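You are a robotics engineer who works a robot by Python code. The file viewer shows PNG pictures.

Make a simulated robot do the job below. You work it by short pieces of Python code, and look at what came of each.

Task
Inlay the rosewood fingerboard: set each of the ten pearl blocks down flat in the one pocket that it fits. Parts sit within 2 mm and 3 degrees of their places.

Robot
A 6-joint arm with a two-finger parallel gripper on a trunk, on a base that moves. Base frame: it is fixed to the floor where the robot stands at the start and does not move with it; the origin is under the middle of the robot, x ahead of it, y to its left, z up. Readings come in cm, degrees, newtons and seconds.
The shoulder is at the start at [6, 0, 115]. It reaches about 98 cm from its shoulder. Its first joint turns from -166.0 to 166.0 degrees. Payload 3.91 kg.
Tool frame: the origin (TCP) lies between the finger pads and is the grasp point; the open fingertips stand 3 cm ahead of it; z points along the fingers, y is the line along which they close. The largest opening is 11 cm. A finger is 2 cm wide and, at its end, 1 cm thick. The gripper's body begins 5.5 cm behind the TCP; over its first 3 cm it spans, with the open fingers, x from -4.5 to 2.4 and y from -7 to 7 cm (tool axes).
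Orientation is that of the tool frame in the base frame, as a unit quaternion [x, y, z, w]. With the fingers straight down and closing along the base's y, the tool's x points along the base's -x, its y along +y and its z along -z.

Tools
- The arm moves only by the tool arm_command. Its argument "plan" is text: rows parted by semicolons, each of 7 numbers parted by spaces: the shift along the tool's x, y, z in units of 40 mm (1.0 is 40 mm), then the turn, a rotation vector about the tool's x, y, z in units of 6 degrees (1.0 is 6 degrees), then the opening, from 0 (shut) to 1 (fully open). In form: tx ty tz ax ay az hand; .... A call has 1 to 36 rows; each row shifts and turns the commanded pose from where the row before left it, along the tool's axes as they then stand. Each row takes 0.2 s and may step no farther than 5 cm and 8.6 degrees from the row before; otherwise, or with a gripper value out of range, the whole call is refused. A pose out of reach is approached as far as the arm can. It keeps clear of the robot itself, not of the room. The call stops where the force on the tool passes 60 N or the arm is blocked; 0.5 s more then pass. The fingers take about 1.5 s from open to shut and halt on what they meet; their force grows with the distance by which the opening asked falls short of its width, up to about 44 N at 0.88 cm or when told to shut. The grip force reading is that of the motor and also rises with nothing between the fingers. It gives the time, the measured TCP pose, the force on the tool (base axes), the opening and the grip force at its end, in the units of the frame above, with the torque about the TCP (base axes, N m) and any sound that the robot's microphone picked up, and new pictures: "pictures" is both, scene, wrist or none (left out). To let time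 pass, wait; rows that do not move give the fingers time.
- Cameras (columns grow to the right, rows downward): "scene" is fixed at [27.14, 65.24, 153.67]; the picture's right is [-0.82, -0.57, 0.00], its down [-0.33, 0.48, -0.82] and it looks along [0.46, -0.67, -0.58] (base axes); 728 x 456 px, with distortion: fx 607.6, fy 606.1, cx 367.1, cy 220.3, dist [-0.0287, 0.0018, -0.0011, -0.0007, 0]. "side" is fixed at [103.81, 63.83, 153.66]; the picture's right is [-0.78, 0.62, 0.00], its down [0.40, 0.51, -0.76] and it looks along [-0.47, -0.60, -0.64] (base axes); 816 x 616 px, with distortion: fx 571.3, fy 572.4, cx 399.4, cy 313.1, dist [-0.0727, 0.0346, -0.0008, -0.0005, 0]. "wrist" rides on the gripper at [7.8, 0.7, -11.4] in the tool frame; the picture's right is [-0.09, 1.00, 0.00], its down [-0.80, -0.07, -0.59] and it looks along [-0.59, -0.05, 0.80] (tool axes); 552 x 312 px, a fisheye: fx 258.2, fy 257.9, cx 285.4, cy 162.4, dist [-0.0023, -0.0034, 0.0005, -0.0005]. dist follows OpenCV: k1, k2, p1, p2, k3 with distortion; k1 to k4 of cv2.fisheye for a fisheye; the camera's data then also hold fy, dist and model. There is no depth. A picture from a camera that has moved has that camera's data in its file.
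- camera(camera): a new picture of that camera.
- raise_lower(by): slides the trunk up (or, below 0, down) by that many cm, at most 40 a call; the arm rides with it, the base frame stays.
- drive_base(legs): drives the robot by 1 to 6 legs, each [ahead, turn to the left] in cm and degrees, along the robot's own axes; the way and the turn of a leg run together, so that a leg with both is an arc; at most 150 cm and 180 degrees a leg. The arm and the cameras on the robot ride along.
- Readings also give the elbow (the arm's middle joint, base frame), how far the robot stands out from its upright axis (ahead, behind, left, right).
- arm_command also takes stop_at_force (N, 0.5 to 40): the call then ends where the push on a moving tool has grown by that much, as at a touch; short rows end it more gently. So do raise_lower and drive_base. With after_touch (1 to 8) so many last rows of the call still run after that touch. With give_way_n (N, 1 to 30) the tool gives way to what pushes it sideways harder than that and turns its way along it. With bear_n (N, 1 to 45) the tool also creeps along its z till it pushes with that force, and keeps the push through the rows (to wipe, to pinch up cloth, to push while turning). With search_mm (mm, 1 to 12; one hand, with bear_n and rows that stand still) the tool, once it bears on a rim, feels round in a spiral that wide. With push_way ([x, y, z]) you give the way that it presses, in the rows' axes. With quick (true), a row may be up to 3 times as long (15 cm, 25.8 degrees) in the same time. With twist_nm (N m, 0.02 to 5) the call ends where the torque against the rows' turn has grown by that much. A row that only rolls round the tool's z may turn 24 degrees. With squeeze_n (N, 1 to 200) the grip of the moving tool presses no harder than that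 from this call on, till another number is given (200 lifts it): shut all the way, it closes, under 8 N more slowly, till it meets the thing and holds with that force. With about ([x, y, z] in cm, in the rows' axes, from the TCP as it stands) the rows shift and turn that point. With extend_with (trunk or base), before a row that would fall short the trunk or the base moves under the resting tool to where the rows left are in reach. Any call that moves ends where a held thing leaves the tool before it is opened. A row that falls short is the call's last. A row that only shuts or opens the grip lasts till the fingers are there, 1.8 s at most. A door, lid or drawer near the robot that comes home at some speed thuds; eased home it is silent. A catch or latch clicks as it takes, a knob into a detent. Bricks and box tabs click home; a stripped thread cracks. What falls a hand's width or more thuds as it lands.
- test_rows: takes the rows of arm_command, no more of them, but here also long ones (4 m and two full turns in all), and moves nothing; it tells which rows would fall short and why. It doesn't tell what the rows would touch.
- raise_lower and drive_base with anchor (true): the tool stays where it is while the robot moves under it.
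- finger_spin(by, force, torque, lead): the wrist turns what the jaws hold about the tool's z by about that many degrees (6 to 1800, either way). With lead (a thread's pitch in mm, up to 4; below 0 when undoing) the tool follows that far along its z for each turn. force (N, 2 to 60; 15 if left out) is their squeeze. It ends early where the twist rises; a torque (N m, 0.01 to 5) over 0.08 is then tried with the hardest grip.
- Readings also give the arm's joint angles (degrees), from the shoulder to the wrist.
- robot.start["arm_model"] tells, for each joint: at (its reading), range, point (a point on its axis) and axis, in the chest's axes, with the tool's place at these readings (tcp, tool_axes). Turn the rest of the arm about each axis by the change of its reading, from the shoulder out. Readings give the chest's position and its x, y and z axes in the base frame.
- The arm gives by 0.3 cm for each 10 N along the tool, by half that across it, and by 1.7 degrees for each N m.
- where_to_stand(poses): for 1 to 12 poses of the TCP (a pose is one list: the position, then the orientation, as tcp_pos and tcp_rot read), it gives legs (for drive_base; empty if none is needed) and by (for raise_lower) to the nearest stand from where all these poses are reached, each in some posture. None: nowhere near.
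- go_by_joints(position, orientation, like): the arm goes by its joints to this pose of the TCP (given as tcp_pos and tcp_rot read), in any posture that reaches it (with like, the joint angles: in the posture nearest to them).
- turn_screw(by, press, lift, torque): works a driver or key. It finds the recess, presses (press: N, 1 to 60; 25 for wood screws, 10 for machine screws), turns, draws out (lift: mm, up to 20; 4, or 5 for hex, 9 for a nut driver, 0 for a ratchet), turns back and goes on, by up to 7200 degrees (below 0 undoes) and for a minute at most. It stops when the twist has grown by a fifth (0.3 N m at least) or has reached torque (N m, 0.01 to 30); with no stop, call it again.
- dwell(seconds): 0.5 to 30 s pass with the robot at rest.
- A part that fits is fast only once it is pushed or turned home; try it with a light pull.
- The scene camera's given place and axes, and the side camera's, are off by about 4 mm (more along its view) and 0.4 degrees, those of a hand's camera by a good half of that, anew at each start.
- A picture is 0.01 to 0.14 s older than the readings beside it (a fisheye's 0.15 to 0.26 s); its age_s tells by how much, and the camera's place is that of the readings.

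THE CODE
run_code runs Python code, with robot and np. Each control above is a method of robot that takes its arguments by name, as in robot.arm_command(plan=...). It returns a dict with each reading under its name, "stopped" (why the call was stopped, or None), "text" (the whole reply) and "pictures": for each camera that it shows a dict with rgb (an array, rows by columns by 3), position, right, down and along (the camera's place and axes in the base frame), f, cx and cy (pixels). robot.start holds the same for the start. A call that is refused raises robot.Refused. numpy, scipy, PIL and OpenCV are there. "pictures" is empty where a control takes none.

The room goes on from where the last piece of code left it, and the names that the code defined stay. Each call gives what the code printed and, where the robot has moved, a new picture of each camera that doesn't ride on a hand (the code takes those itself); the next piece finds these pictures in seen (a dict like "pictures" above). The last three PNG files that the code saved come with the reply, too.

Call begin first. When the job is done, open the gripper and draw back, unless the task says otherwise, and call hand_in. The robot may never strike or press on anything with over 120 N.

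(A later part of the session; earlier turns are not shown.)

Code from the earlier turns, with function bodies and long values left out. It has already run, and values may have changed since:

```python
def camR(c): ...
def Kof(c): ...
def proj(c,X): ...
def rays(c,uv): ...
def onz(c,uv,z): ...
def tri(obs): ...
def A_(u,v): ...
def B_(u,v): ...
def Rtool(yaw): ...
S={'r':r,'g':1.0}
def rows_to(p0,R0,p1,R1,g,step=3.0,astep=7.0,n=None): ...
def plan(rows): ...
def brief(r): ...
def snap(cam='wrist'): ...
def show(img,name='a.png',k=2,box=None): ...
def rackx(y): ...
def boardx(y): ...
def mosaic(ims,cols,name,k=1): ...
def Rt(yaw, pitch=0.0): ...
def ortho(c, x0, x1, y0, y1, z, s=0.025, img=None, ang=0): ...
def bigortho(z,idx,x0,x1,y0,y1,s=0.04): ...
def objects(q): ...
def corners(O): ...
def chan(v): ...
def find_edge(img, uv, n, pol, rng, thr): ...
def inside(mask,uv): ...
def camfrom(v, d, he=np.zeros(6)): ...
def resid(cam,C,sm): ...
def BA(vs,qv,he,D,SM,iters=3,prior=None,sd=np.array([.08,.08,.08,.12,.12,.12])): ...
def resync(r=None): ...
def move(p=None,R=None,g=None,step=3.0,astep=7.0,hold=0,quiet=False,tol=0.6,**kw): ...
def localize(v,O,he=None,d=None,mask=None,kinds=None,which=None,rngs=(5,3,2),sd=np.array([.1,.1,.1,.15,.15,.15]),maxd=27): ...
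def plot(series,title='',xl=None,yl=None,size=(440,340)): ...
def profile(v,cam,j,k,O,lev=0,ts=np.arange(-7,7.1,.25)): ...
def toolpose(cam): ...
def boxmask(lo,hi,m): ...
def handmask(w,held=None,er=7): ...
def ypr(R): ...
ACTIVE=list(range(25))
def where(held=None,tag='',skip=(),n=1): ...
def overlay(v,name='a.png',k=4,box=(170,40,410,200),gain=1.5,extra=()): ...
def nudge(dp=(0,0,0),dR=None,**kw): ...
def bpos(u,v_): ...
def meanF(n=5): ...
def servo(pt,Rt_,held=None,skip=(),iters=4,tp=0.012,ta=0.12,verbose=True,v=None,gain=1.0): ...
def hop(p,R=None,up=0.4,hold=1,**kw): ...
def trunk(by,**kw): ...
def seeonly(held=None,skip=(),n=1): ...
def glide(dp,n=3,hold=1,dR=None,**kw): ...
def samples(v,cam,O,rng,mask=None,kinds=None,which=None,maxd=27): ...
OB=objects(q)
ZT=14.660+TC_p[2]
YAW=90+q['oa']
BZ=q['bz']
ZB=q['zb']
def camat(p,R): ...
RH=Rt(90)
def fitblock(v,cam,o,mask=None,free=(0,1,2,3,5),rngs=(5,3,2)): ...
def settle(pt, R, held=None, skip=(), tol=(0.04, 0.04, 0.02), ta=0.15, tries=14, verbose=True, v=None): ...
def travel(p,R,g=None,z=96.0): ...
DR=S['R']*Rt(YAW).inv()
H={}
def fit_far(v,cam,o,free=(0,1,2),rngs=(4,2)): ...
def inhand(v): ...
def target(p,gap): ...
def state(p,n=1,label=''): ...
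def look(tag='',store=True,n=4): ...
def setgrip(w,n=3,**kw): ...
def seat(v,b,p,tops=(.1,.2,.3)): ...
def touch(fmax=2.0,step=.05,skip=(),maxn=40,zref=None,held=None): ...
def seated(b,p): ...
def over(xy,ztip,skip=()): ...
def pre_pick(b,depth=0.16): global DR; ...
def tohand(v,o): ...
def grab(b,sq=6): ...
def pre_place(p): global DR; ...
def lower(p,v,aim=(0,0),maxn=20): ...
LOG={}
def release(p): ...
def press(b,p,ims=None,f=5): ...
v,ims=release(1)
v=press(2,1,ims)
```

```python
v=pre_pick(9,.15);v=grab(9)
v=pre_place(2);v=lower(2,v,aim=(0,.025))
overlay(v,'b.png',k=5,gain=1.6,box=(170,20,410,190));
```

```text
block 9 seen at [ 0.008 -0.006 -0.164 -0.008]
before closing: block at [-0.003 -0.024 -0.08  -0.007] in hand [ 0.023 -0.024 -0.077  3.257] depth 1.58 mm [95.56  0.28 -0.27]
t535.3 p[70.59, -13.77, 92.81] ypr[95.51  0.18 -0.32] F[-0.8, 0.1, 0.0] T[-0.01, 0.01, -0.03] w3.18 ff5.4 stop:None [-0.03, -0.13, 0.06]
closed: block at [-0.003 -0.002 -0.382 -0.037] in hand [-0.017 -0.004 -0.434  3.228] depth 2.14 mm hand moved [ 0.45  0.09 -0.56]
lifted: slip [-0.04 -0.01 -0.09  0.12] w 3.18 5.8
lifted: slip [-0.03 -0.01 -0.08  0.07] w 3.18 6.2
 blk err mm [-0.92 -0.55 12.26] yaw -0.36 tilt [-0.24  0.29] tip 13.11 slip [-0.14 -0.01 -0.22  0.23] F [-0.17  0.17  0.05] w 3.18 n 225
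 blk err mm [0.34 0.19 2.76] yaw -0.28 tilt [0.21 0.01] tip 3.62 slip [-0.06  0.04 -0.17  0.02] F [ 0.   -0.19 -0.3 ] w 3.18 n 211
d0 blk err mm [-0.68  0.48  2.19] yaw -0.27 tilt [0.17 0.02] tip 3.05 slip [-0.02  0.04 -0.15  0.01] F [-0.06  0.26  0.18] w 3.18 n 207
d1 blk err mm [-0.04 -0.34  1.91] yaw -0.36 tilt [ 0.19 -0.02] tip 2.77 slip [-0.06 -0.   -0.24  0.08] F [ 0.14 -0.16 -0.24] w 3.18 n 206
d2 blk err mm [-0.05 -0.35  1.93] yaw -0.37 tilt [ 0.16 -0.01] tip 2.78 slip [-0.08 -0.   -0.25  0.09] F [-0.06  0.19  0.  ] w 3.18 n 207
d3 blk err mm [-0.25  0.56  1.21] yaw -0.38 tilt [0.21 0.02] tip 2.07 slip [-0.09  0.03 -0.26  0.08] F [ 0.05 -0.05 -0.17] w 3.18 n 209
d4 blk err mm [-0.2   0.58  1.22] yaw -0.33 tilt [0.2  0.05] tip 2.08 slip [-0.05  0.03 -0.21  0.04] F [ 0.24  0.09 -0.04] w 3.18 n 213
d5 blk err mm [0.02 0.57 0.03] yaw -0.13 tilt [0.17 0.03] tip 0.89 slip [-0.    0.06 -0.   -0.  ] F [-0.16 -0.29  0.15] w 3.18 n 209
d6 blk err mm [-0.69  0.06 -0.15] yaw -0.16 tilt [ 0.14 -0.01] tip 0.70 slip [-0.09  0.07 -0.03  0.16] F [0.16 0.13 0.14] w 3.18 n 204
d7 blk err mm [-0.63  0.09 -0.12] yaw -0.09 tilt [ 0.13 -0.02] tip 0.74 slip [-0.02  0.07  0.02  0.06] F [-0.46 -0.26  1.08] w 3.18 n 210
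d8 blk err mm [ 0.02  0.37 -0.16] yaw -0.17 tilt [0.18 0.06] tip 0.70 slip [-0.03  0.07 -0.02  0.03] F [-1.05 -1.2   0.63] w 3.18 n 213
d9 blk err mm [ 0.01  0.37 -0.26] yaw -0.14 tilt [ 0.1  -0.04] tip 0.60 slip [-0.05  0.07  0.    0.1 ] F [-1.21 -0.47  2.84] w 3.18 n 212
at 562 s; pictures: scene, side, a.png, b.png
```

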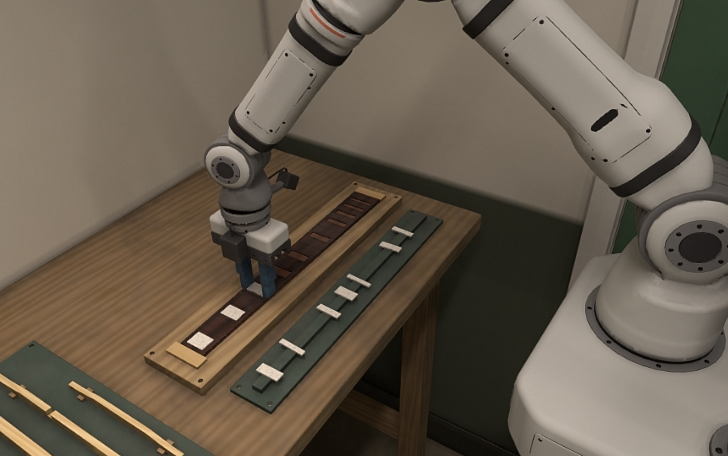

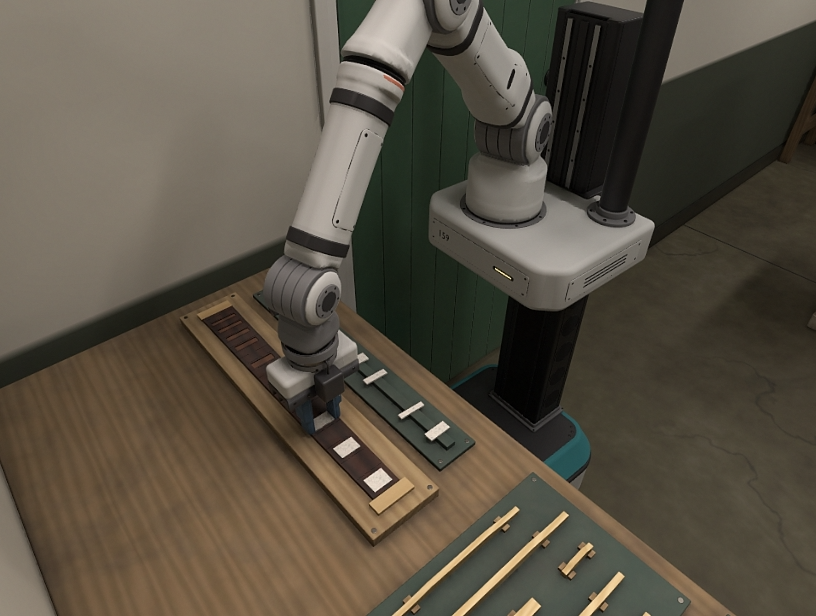

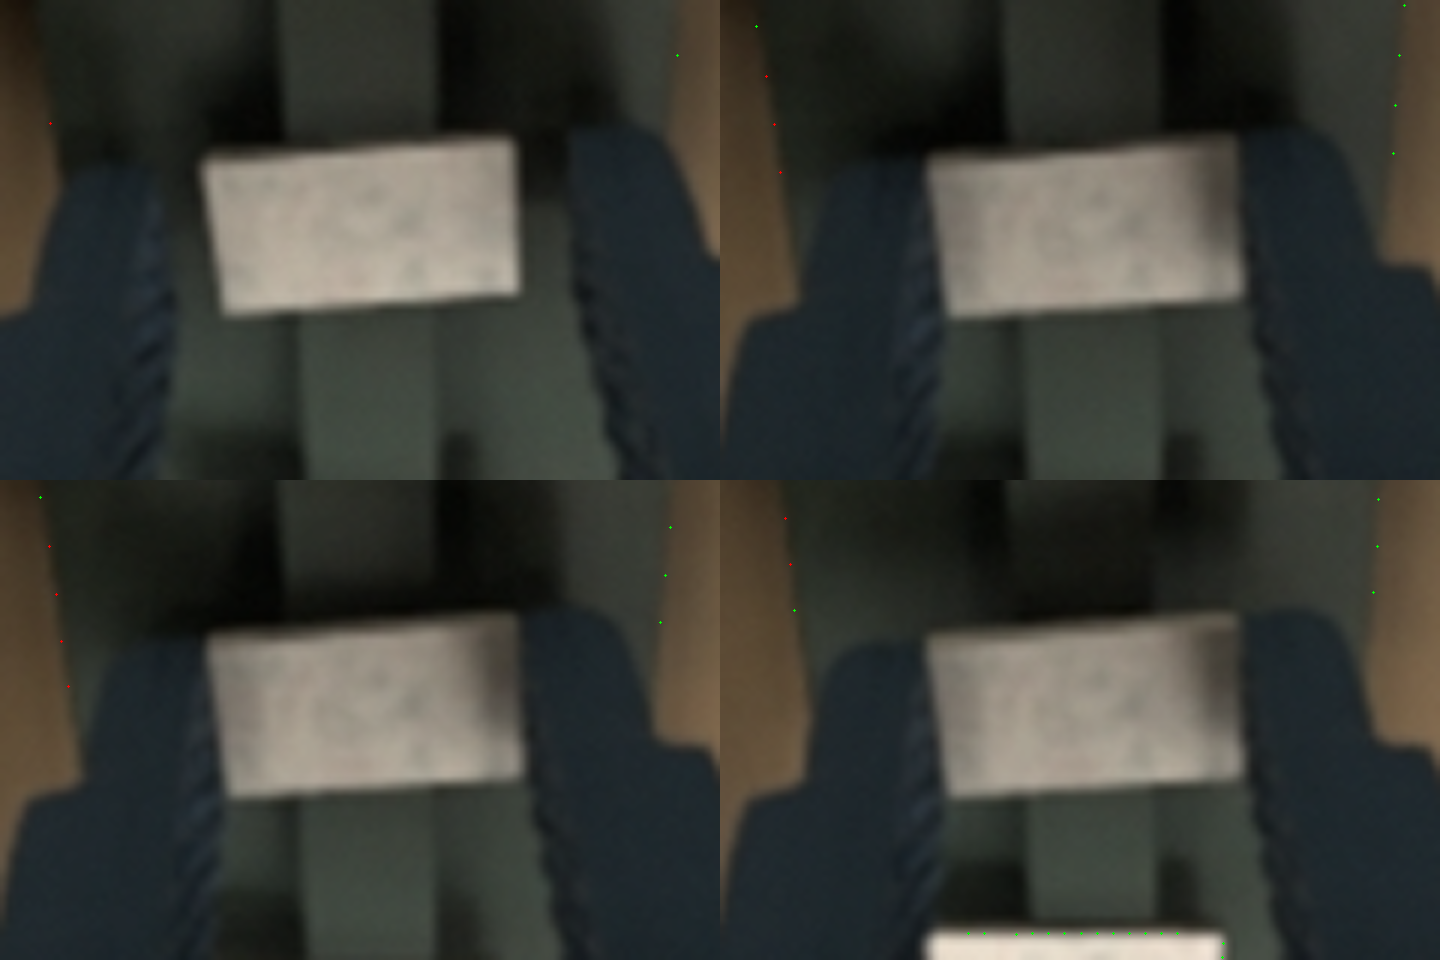

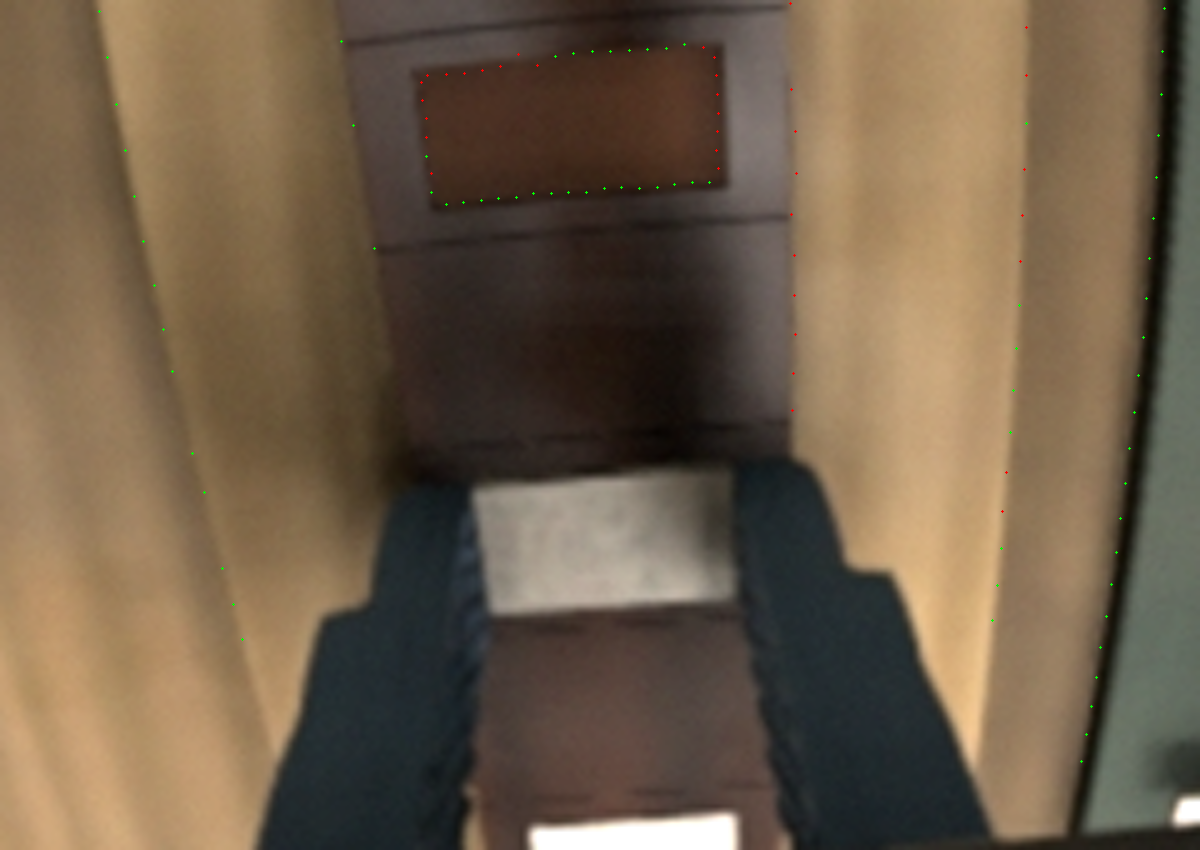

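```python
v,ims=release(2);mosaic(ims,2,'a.png')
```

```text
opened: F [-1.63, -0.06, 2.73] tip 0.65 w 3.67
  if top at 0.16 : off mm [-0.25  0.05 -0.27] yaw 0.1
  if top at 0.16 : off mm [-0.19 -0.09 -0.28] yaw -0.03
at 565 s; pictures: scene, side, a.png
```

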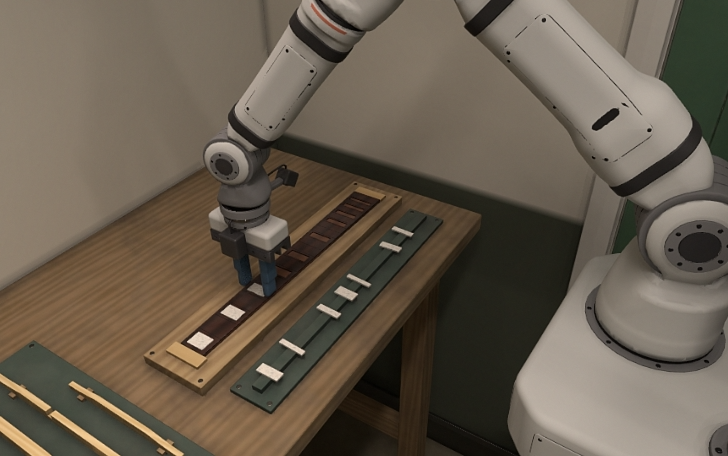

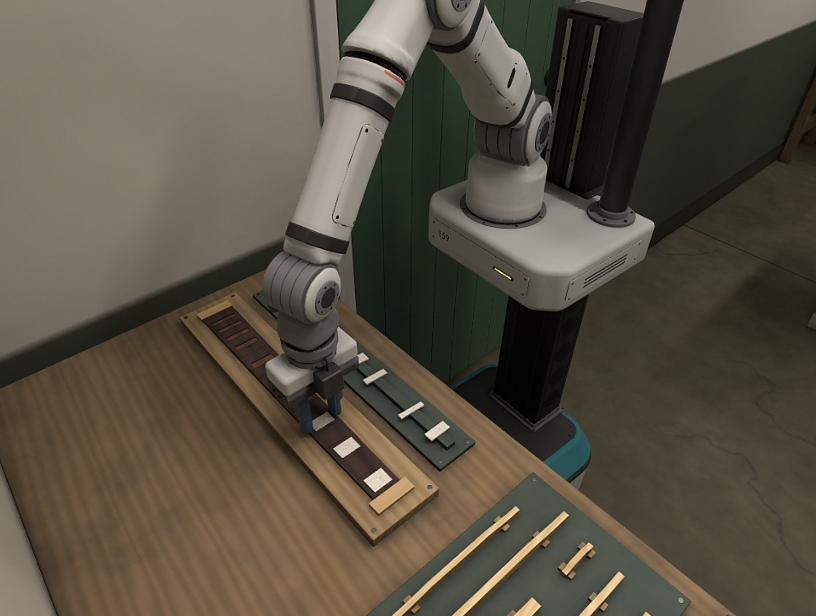

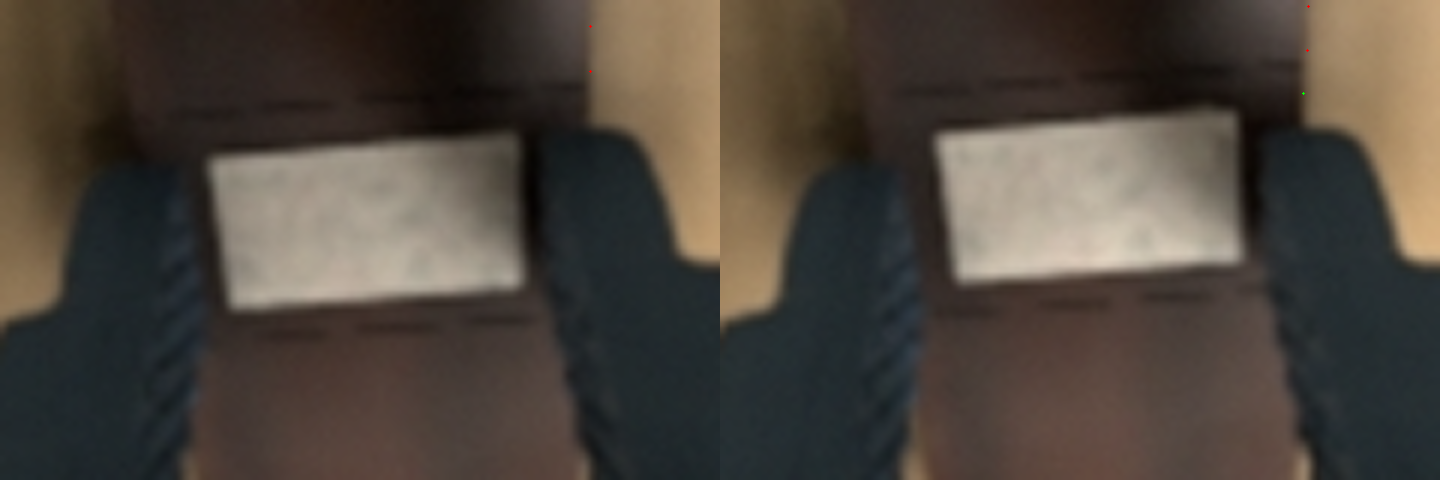

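```python
v=press(9,2)
assert LOG[2][1]<1.9
v=pre_pick(4,.14);v=grab(4)
v=pre_place(3);v=lower(3,v,aim=(-.01,.02))
overlay(v,'b.png',k=5,gain=1.6,box=(170,20,410,190));
```

```text
touch after 8 steps: tip 1.30 mm F [-0.5, -0.01, 2.45] xy [80.68 16.55] [92.78  0.1   0.02] n 227
touch after 2 steps: tip 1.25 mm F [0.27, -1.35, 5.05] xy [80.67 16.59] [92.76  0.16 -0.05] n 232
  if top at 0.16 : off mm [-0.35 -0.08 -0.13] yaw 0.07
block 4 seen at [-0.058 -0.03  -0.238  0.   ]
before closing: block at [ 0.009  0.001  0.122 -0.013] in hand [ 0.041 -0.017  0.293  3.402] depth 1.32 mm [89.15 -0.21  0.17]
t617.1 p[69.47, 9.06, 92.84] ypr[89.19 -0.32  0.  ] F[-0.4, -0.1, -0.2] T[0.01, 0.03, 0.0] w3.33 ff8.2 stop:None [0.07, -0.02, -0.1]
closed: block at [-0.015  0.033 -0.451 -0.01 ] in hand [-0.018  0.006 -0.143  3.405] depth 1.13 mm hand moved [0.38 0.07 0.18]
lifted: slip [ 0.   -0.   -0.11 -0.05] w 3.33 8.4
lifted: slip [ 0.01 -0.02 -0.03 -0.01] w 3.33 8.1
 blk err mm [-0.77 -0.63 11.07] yaw 0.05 tilt [-0.07 -0.12] tip 12.93 slip [ 0.05  0.02  0.18 -0.17] F [-0.05 -0.25  0.01] w 3.33 n 210
 blk err mm [-0.12 -0.1   3.24] yaw 0.01 tilt [-0.06 -0.17] tip 5.11 slip [ 0.04  0.05  0.21 -0.15] F [-0.28 -0.04 -0.04] w 3.33 n 212
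d0 blk err mm [-0.57  0.61  3.07] yaw -0.05 tilt [-0.09 -0.26] tip 4.94 slip [ 0.06 -0.01  0.18 -0.17] F [0.3  0.17 0.2 ] w 3.33 n 209
d1 blk err mm [-0.38  0.67  2.83] yaw -0.04 tilt [-0.08 -0.27] tip 4.69 slip [ 0.06  0.    0.18 -0.17] F [-0.12  0.05 -0.24] w 3.33 n 214
d2 blk err mm [0.31 0.03 2.37] yaw -0.19 tilt [-0.1  -0.18] tip 4.24 slip [-0.    0.1   0.   -0.09] F [ 0.3  -0.09  0.08] w 3.33 n 209
d3 blk err mm [-0.35 -0.34  1.81] yaw -0.10 tilt [-0.1  -0.23] tip 3.68 slip [ 0.07  0.07  0.12 -0.2 ] F [-0.38 -0.01 -0.05] w 3.33 n 206
d4 blk err mm [-0.47  0.63  1.14] yaw -0.20 tilt [-0.06 -0.13] tip 3.01 slip [ 0.06  0.11 -0.04 -0.17] F [-0.16  0.12  0.15] w 3.33 n 211
d5 blk err mm [-0.36  0.61  0.97] yaw -0.17 tilt [-0.09 -0.22] tip 2.83 slip [ 0.05  0.11  0.02 -0.17] F [0.05 0.08 0.2 ] w 3.33 n 209
d6 blk err mm [-0.36  0.56  0.97] yaw -0.22 tilt [-0.08 -0.21] tip 2.84 slip [ 0.04  0.11 -0.01 -0.2 ] F [ 0.12 -0.13 -0.05] w 3.33 n 207
d7 blk err mm [ 0.39 -0.28  0.62] yaw -0.12 tilt [-0.07 -0.18] tip 2.49 slip [ 0.04  0.05  0.08 -0.14] F [-0.1  -0.2  -0.13] w 3.33 n 203
d8 blk err mm [0.01 0.73 0.18] yaw 0.00 tilt [-0.05 -0.1 ] tip 2.05 slip [ 0.05  0.07  0.13 -0.21] F [ 0.04 -0.07 -0.05] w 3.33 n 206
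d9 blk err mm [ 0.16  0.93 -0.83] yaw 0.10 tilt [-0.07 -0.2 ] tip 1.03 slip [ 0.06  0.38  0.28 -0.05] F [-0.2  -0.13  0.16] w 3.33 n 208
d10 blk err mm [-0.05  0.46 -1.06] yaw 0.07 tilt [0.19 0.1 ] tip 0.81 slip [0.03 0.39 0.28 0.01] F [ 0.07 -0.16  0.65] w 3.33 n 214
d11 blk err mm [-0.42  0.22 -0.97] yaw -0.08 tilt [ 0.11 -0.  ] tip 0.89 slip [ 0.04  0.42  0.14 -0.04] F [1.37 1.27 1.07] w 3.33 n 211
d12 blk err mm [-0.43  0.21 -0.97] yaw -0.16 tilt [ 0.1  -0.02] tip 0.89 slip [ 0.05  0.41  0.06 -0.03] F [1.3  1.05 0.87] w 3.33 n 211
d13 blk err mm [-0.37  0.17 -1.  ] yaw -0.10 tilt [ 0.12 -0.03] tip 0.86 slip [ 0.06  0.4   0.14 -0.05] F [-0.19  0.5   3.2 ] w 3.32 n 212
at 649 s; pictures: scene, side, a.png, b.png
```

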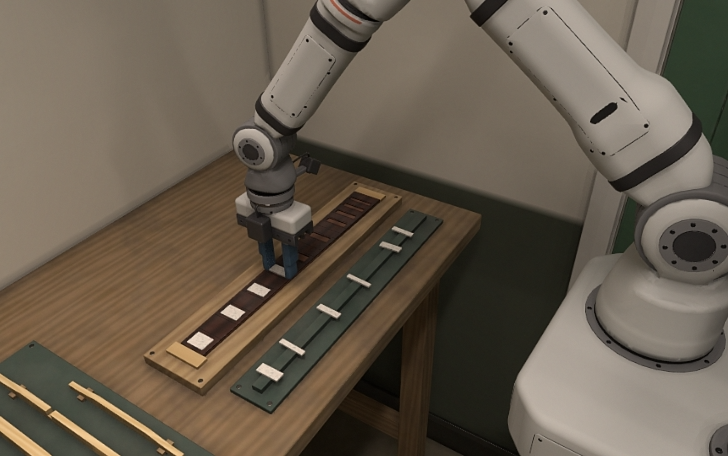

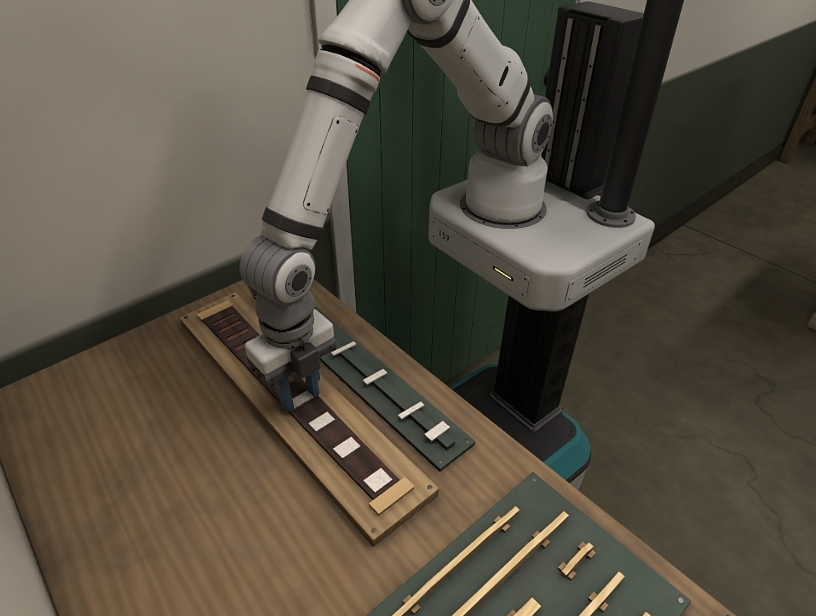

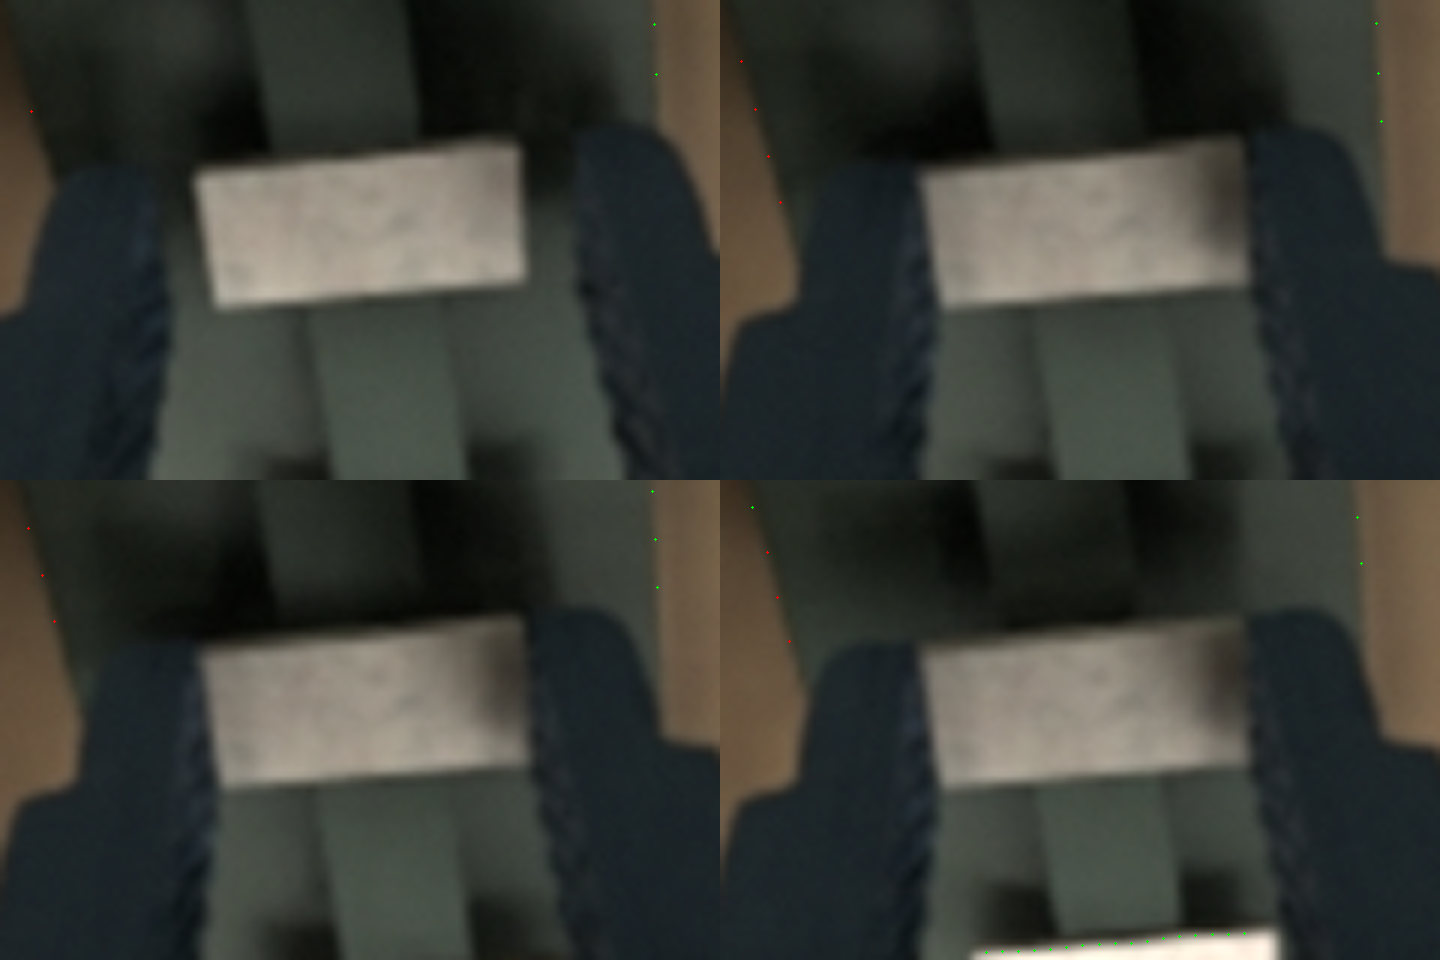

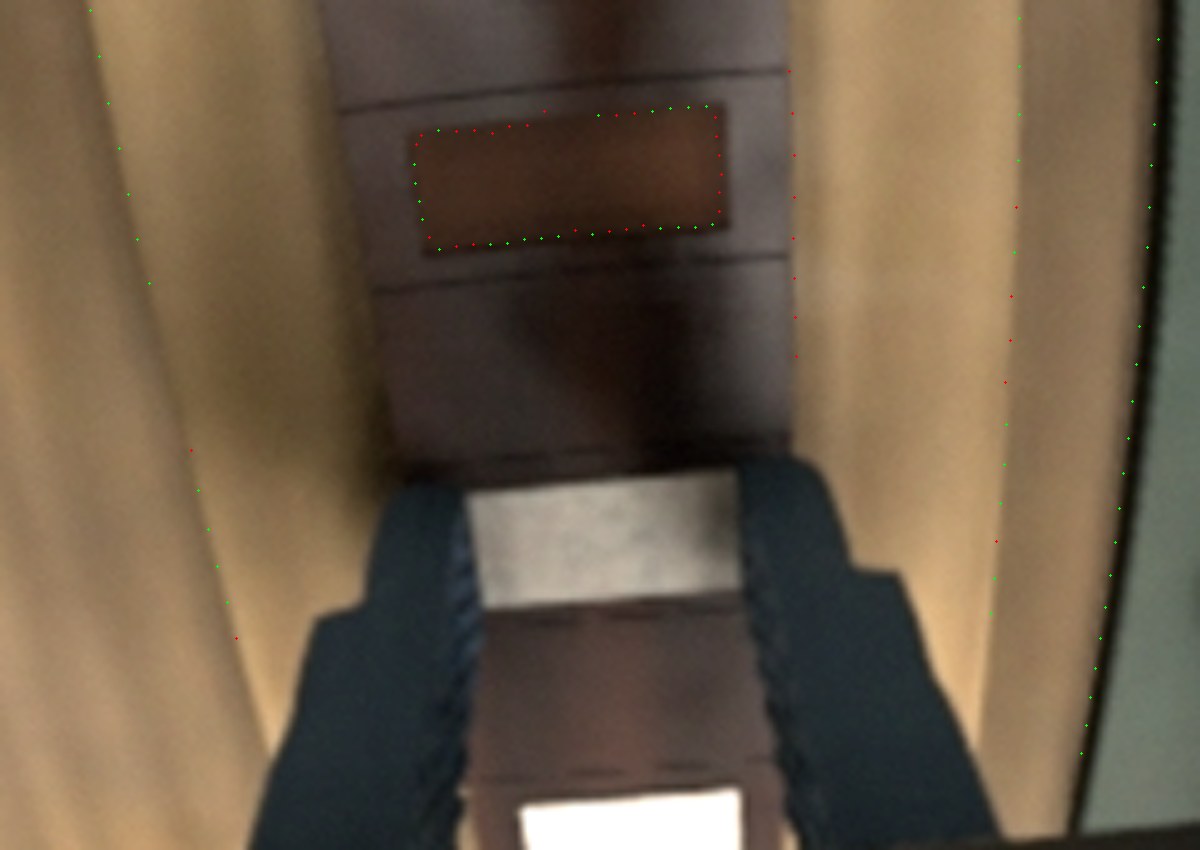

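```python
v,ims=release(3);mosaic(ims,2,'a.png')
```

```text
opened: F [-1.81, 0.36, 3.56] tip 0.73 w 3.8
  if top at 0.16 : off mm [-0.32 -0.16 -0.15] yaw -0.05
  if top at 0.16 : off mm [-0.27 -0.24 -0.06] yaw -0.17
at 653 s; pictures: scene, side, a.png
```

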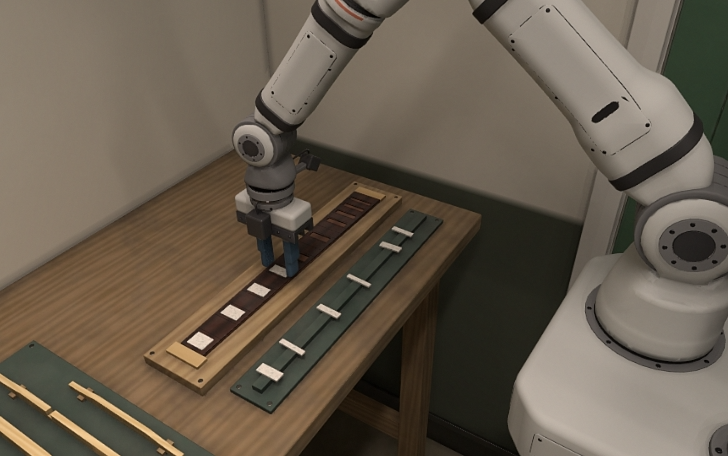

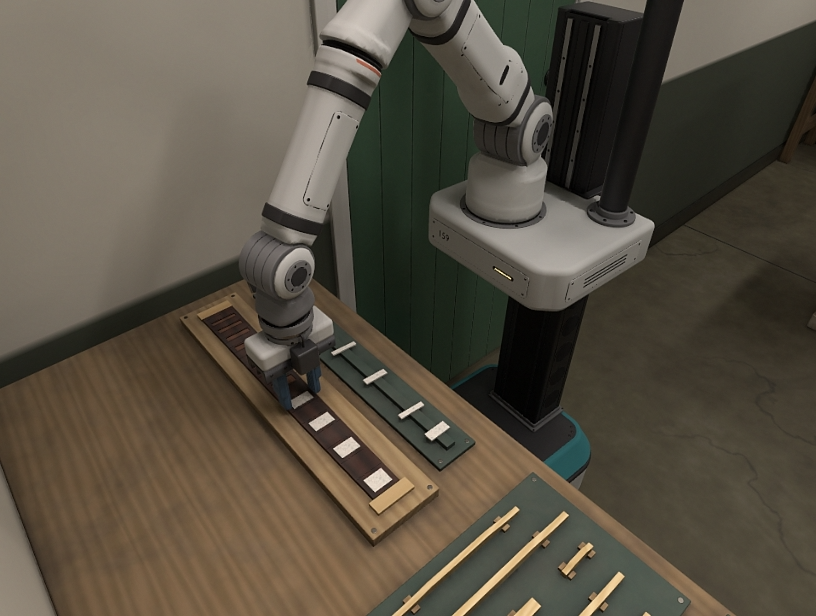

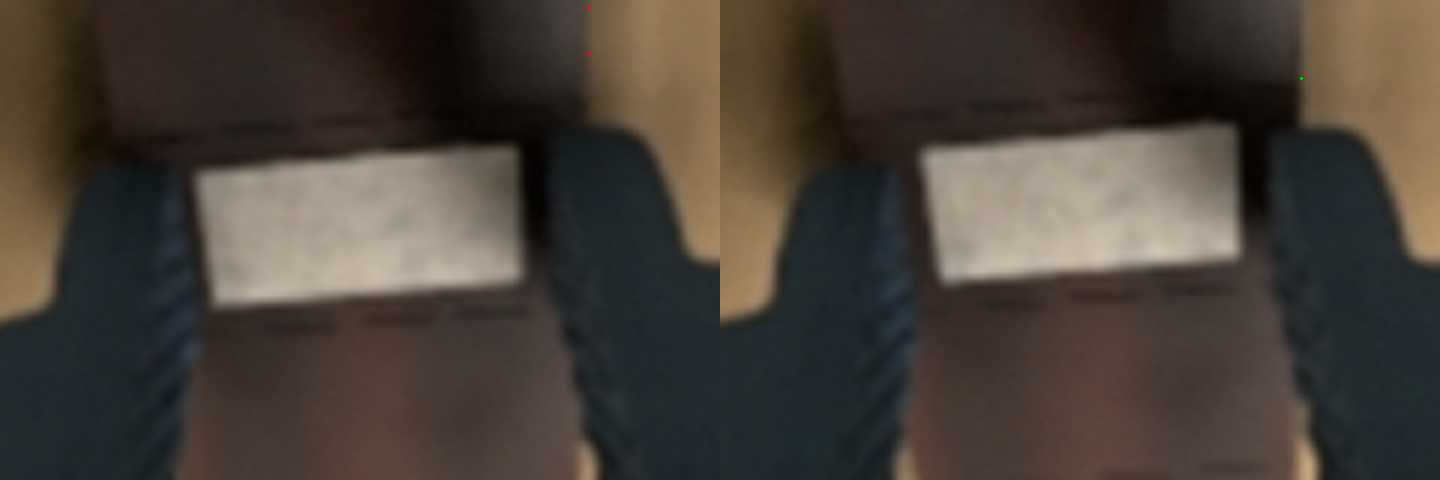

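```python
def lower(p,v,aim=(-.01,.015),maxn=40):
    for i in range(maxn):
        e=v['e'][:2]-np.array(aim)
        if v['e'][2]<.13 and v['tip']>.10 and np.abs(e).max()>.03: glide([*np.clip(-e*.45,-.03,.03),0],n=1,hold=0)
        else: glide([*np.clip(-e*.3,-.03,.03),-.04],n=1,hold=0)
        v=state(p,label='d%d'%i)
        if v['F'][2]>1.2: break
    return v
v=press(4,3)
assert LOG[3][1]<1.9
v=pre_pick(0,.15);v=grab(0)
v=pre_place(4);v=lower(4,v)
overlay(v,'b.png',k=5,gain=1.6,box=(170,20,410,190));
```

```text
touch after 8 steps: tip 1.28 mm F [-0.37, -0.19, 2.62] xy [81.04 11.32] [92.5   0.18  0.2 ] n 228
touch after 4 steps: tip 1.24 mm F [-0.51, 0.11, 5.28] xy [81.04 11.3 ] [92.5   0.16  0.15] n 229
  if top at 0.16 : off mm [-0.03 -0.53 -0.24] yaw -0.12
block 0 seen at [-0.008  0.002 -0.056 -0.015]
before closing: block at [-0.007 -0.004  0.278 -0.024] in hand [-0.039  0.01   0.286  3.564] depth 1.58 mm [92.55 -0.18 -0.06]
t699.6 p[68.74, 27.58, 92.92] ypr[92.43  0.    0.  ] F[-0.4, 0.4, 0.3] T[-0.03, 0.01, 0.01] w3.51 ff6.0 stop:None [-0.17, 0.07, -0.08]
closed: block at [-0.015  0.029  0.112 -0.028] in hand [-0.018 -0.012  0.108  3.559] depth 1.52 mm hand moved [-0.27  0.55  0.06]
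lifted: slip [ 0.02 -0.    0.07  0.03] w 3.51 5.9
lifted: slip [ 0.07 -0.04  0.09 -0.03] w 3.51 6.0
 blk err mm [-0.27  0.76 11.95] yaw 0.39 tilt [0.26 0.23] tip 13.43 slip [ 0.03  0.01  0.23 -0.16] F [ 0.28 -0.43  0.28] w 3.51 n 175
 blk err mm [ 0.24 -0.02  3.46] yaw 0.51 tilt [ 0.04 -0.11] tip 4.94 slip [ 0.04 -0.04  0.33 -0.22] F [-0.03 -0.02 -0.07] w 3.51 n 164
d0 blk err mm [ 0.29 -0.17  3.53] yaw 0.40 tilt [-0.01 -0.13] tip 5.01 slip [ 0.05 -0.04  0.29 -0.25] F [-0.17  0.11 -0.1 ] w 3.51 n 172
d1 blk err mm [-0.19  0.78  2.31] yaw 0.35 tilt [ 0.04 -0.17] tip 3.79 slip [ 0.01 -0.02  0.22 -0.21] F [-0.01  0.   -0.26] w 3.51 n 171
d2 blk err mm [-0.18  0.88  2.19] yaw 0.43 tilt [ 0.06 -0.13] tip 3.68 slip [ 0.02 -0.01  0.25 -0.2 ] F [ 0.05 -0.16 -0.41] w 3.51 n 170
d3 blk err mm [-0.06 -0.49  1.68] yaw 0.24 tilt [-0.02 -0.18] tip 3.16 slip [ 0.03  0.1   0.12 -0.19] F [ 0.01 -0.11 -0.18] w 3.51 n 167
d4 blk err mm [-0.13 -0.34  1.73] yaw 0.12 tilt [ 0.03 -0.21] tip 3.21 slip [ 0.03  0.12 -0.04 -0.2 ] F [-0.02 -0.28  0.15] w 3.51 n 165
d5 blk err mm [-0.5   0.48  0.45] yaw 0.16 tilt [ 0.04 -0.24] tip 1.93 slip [ 0.05  0.12  0.01 -0.17] F [0.03 0.01 0.23] w 3.51 n 173
d6 blk err mm [-0.5   0.43  0.52] yaw 0.15 tilt [ 0.02 -0.27] tip 2.00 slip [ 0.05  0.11  0.02 -0.19] F [-0.01 -0.05 -0.34] w 3.51 n 173
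d7 blk err mm [ 0.27 -0.4   1.05] yaw 0.11 tilt [ 0.   -0.17] tip 2.53 slip [ 0.02  0.07 -0.03 -0.15] F [ 0.48  0.25 -0.11] w 3.51 n 170
d8 blk err mm [ 0.31 -0.41  1.1 ] yaw 0.13 tilt [ 0.02 -0.17] tip 2.58 slip [ 0.04  0.08 -0.01 -0.21] F [-0.03 -0.04  0.06] w 3.51 n 171
d9 blk err mm [-0.15  0.56  0.78] yaw 0.11 tilt [ 0.04 -0.19] tip 2.26 slip [ 0.03  0.12 -0.07 -0.2 ] F [ 0.16  0.01 -0.38] w 3.51 n 165
d10 blk err mm [-0.1   0.47  0.91] yaw 0.09 tilt [-0.01 -0.24] tip 2.39 slip [ 0.04  0.12 -0.06 -0.17] F [-0.2  -0.21  0.02] w 3.51 n 172
d11 blk err mm [-0.12  0.49  0.85] yaw 0.06 tilt [ 0.02 -0.21] tip 2.33 slip [ 0.03  0.11 -0.09 -0.15] F [-0.1  -0.13  0.04] w 3.51 n 171
d12 blk err mm [-0.09  0.36  0.9 ] yaw -0.02 tilt [-0.05 -0.22] tip 2.38 slip [ 0.04  0.13 -0.11 -0.17] F [-0.12 -0.09 -0.29] w 3.51 n 170
d13 blk err mm [-0.12 -1.09  0.65] yaw 0.07 tilt [ 0.01 -0.2 ] tip 2.14 slip [ 0.04  0.07 -0.02 -0.2 ] F [-0.02 -0.26  0.17] w 3.51 n 171
d14 blk err mm [-0.15 -0.88  0.52] yaw 0.19 tilt [ 0.06 -0.16] tip 2.00 slip [ 0.02  0.06  0.02 -0.2 ] F [ 0.03 -0.27 -0.03] w 3.51 n 168
d15 blk err mm [-0.44 -0.06  0.29] yaw 0.20 tilt [ 0.03 -0.16] tip 1.78 slip [ 0.07  0.09  0.05 -0.16] F [-0.02  0.02  0.26] w 3.51 n 169
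d16 blk err mm [-0.5  -0.04  0.32] yaw 0.17 tilt [ 0.03 -0.2 ] tip 1.80 slip [ 0.05  0.1   0.   -0.14] F [ 0.07 -0.09  0.11] w 3.51 n 169
d17 blk err mm [0.42 0.51 0.27] yaw 0.08 tilt [-0.04 -0.29] tip 1.76 slip [ 0.05  0.14 -0.03 -0.1 ] F [-0.24 -0.05 -0.29] w 3.51 n 170
d18 blk err mm [ 0.15 -0.04  0.51] yaw 0.29 tilt [-0.03 -0.17] tip 1.99 slip [ 0.06  0.1   0.17 -0.16] F [-0.15  0.13  0.12] w 3.51 n 168
d19 blk err mm [0.1  0.02 0.51] yaw 0.22 tilt [-0.03 -0.2 ] tip 1.99 slip [ 0.07  0.12  0.09 -0.16] F [ 0.03  0.24 -0.1 ] w 3.51 n 167
d20 blk err mm [0.23 0.15 0.13] yaw 0.20 tilt [ 0.02 -0.22] tip 1.62 slip [ 0.06  0.11  0.05 -0.11] F [ 0.05 -0.01 -0.17] w 3.51 n 165
d21 blk err mm [0.28 0.06 0.19] yaw 0.18 tilt [-0.02 -0.21] tip 1.67 slip [ 0.07  0.11  0.04 -0.12] F [-0.02  0.01  0.19] w 3.51 n 173
d22 blk err mm [-0.42  0.29 -0.09] yaw -0.05 tilt [-0.03 -0.26] tip 1.39 slip [ 0.03  0.21 -0.13 -0.03] F [ 0.39  0.17 -0.07] w 3.51 n 169
d23 blk err mm [-0.47  0.5  -0.31] yaw -0.13 tilt [ 0.02 -0.21] tip 1.17 slip [ 0.03  0.23 -0.28 -0.03] F [0.21 0.26 0.01] w 3.51 n 169
d24 blk err mm [-0.41  0.43 -0.15] yaw -0.13 tilt [ 0.   -0.23] tip 1.34 slip [ 0.03  0.24 -0.28  0.  ] F [ 0.37 -0.11  0.08] w 3.51 n 168
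d25 blk err mm [ 0.16  0.13 -0.55] yaw -0.20 tilt [ 0.02 -0.18] tip 0.93 slip [ 0.    0.47 -0.35 -0.03] F [-0.47  0.74 -0.34] w 3.51 n 168
d26 blk err mm [ 0.21  0.11 -0.53] yaw -0.23 tilt [-0.02 -0.2 ] tip 0.96 slip [-0.01  0.47 -0.37  0.01] F [-0.36  0.65 -0.03] w 3.51 n 168
d27 blk err mm [ 0.22  0.07 -0.45] yaw -0.19 tilt [-0.02 -0.24] tip 1.03 slip [ 0.01  0.47 -0.31 -0.03] F [-0.57  0.88  0.03] w 3.51 n 169
d28 blk err mm [-0.22  0.1  -0.78] yaw -0.49 tilt [ 0.03 -0.17] tip 0.71 slip [-0.    0.74 -0.67  0.02] F [-0.22  0.16  0.52] w 3.51 n 168
d29 blk err mm [-0.17  0.15 -0.84] yaw -0.48 tilt [ 0.04 -0.13] tip 0.64 slip [ 0.01  0.76 -0.68  0.02] F [-0.53 -0.15  0.6 ] w 3.51 n 169
d30 blk err mm [-0.18  0.07 -0.81] yaw -0.50 tilt [-0.02 -0.12] tip 0.68 slip [ 0.02  0.75 -0.66  0.  ] F [-0.65 -0.47  3.09] w 3.51 n 170
at 754 s; pictures: scene, side, a.png, b.png
```

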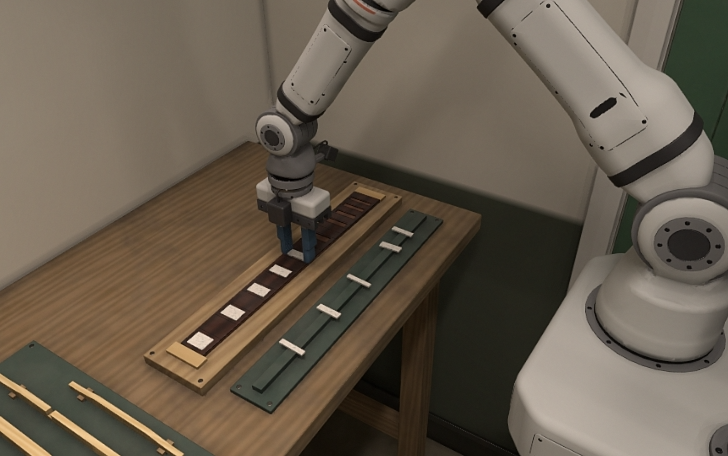

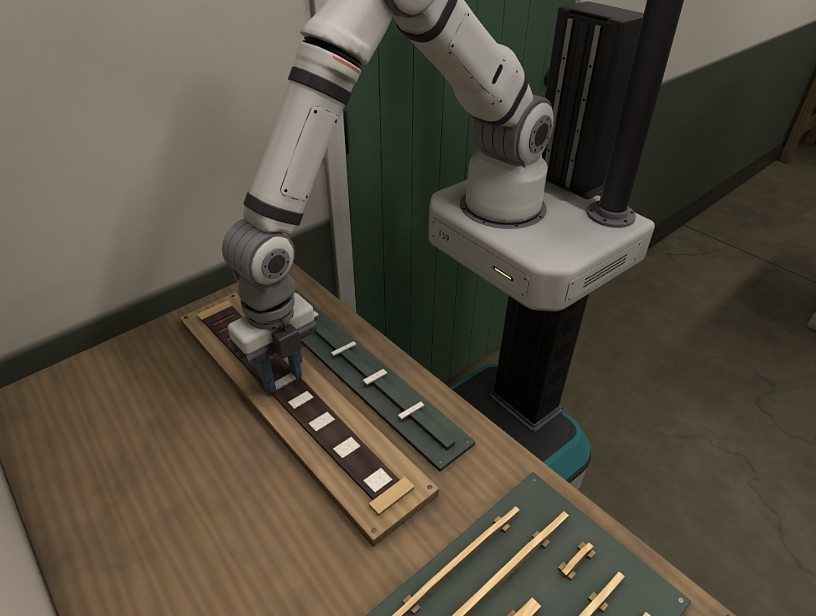

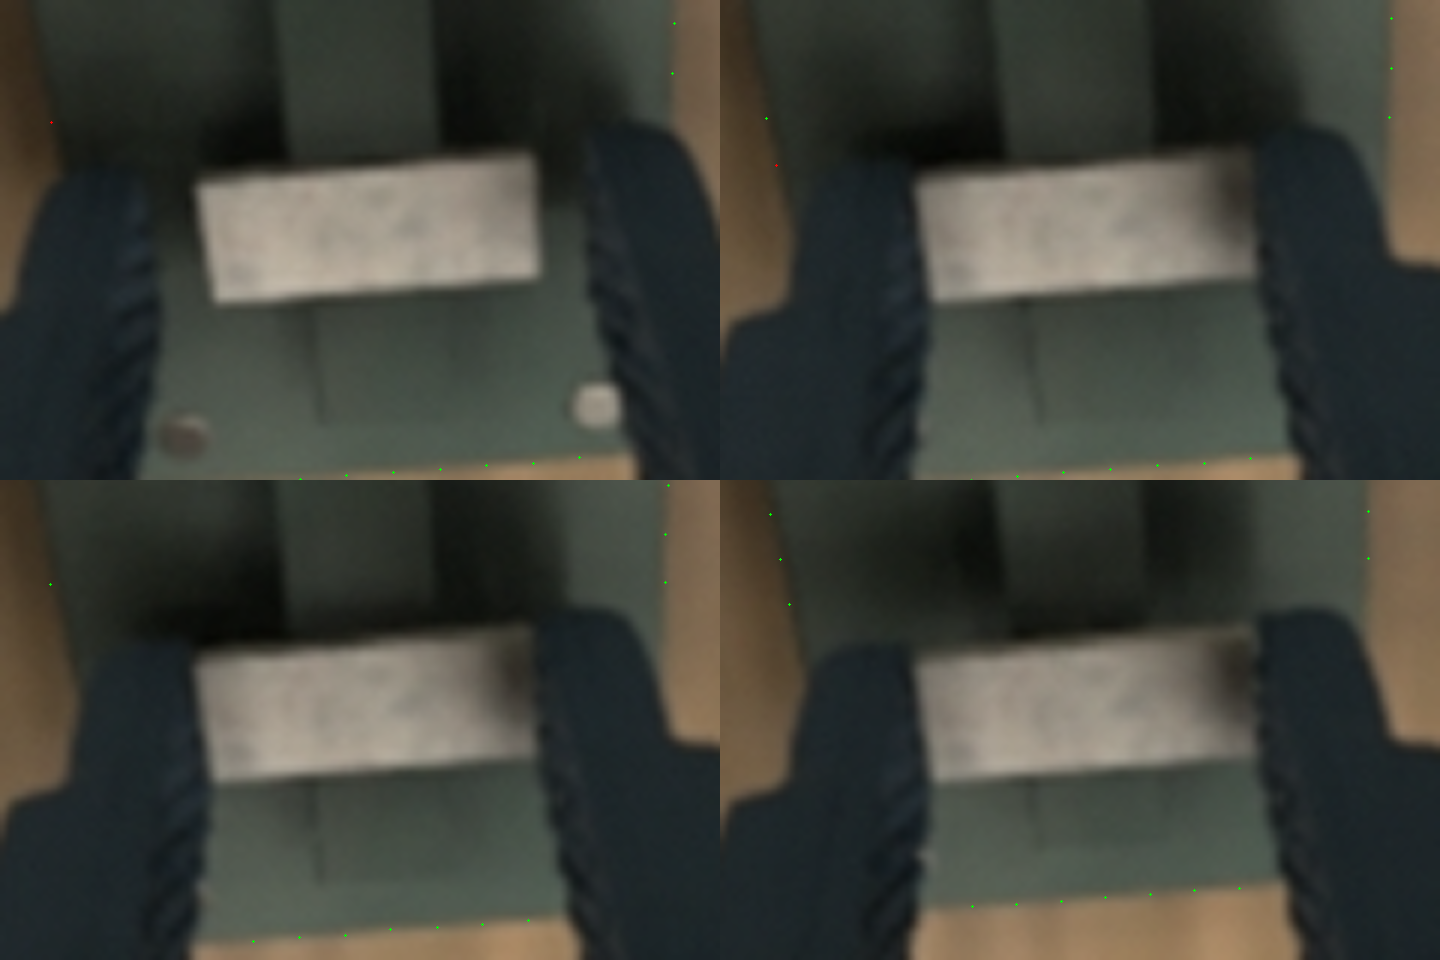

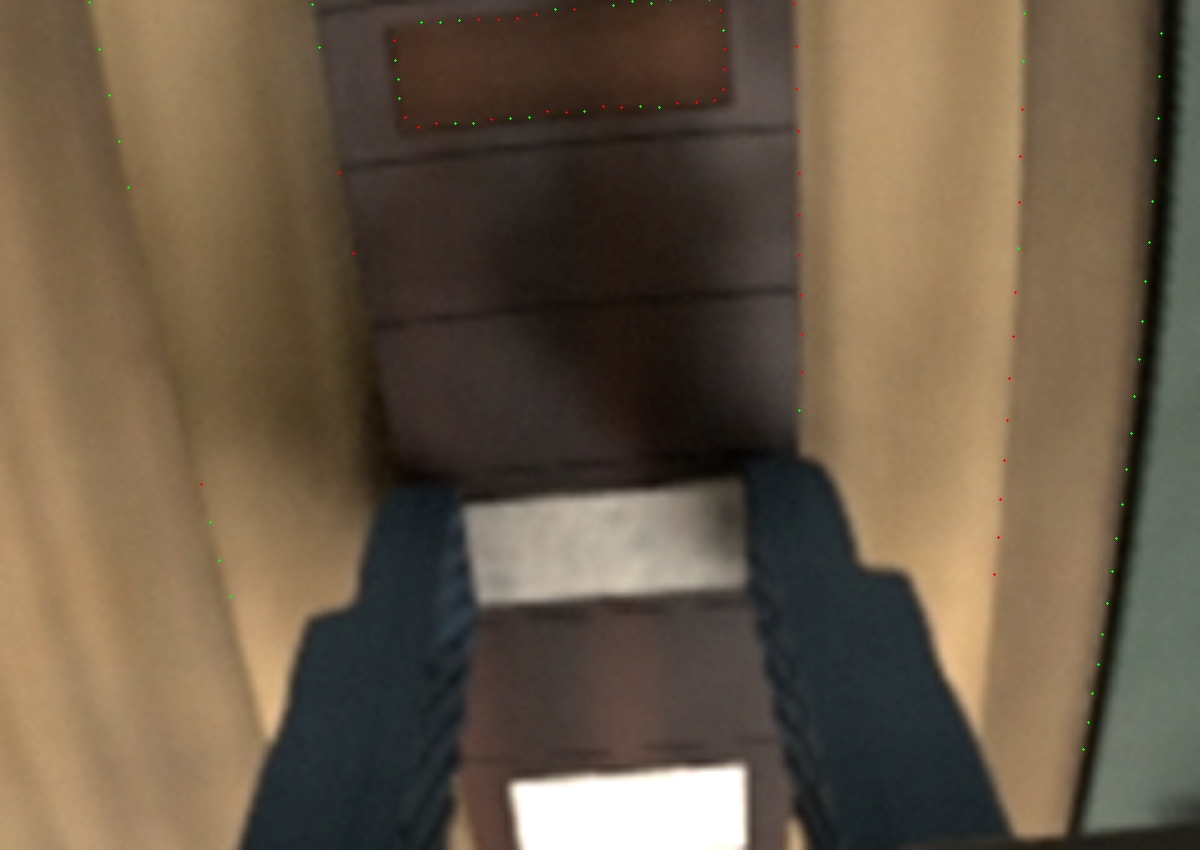

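```python
v,ims=release(4);mosaic(ims,2,'a.png')
o=OB[14].copy();o[3:6]=OB[0,3:6];o[6]=ZB+.16
o2,_,_=fitblock(v,v['cam'],o);print((o2-o).round(3))
```

```text
opened: F [1.02, -0.23, 2.9] tip 0.58 w 3.99
  if top at 0.16 : off mm [-0.22 -0.45 -0.16] yaw 0.19
  if top at 0.16 : off mm [-0.23 -0.42 -0.19] yaw 0.3
[-0.024 -0.039  0.467 -0.018 -0.018 -0.007  0.     0.029]
at 758 s; pictures: scene, side, a.png
```

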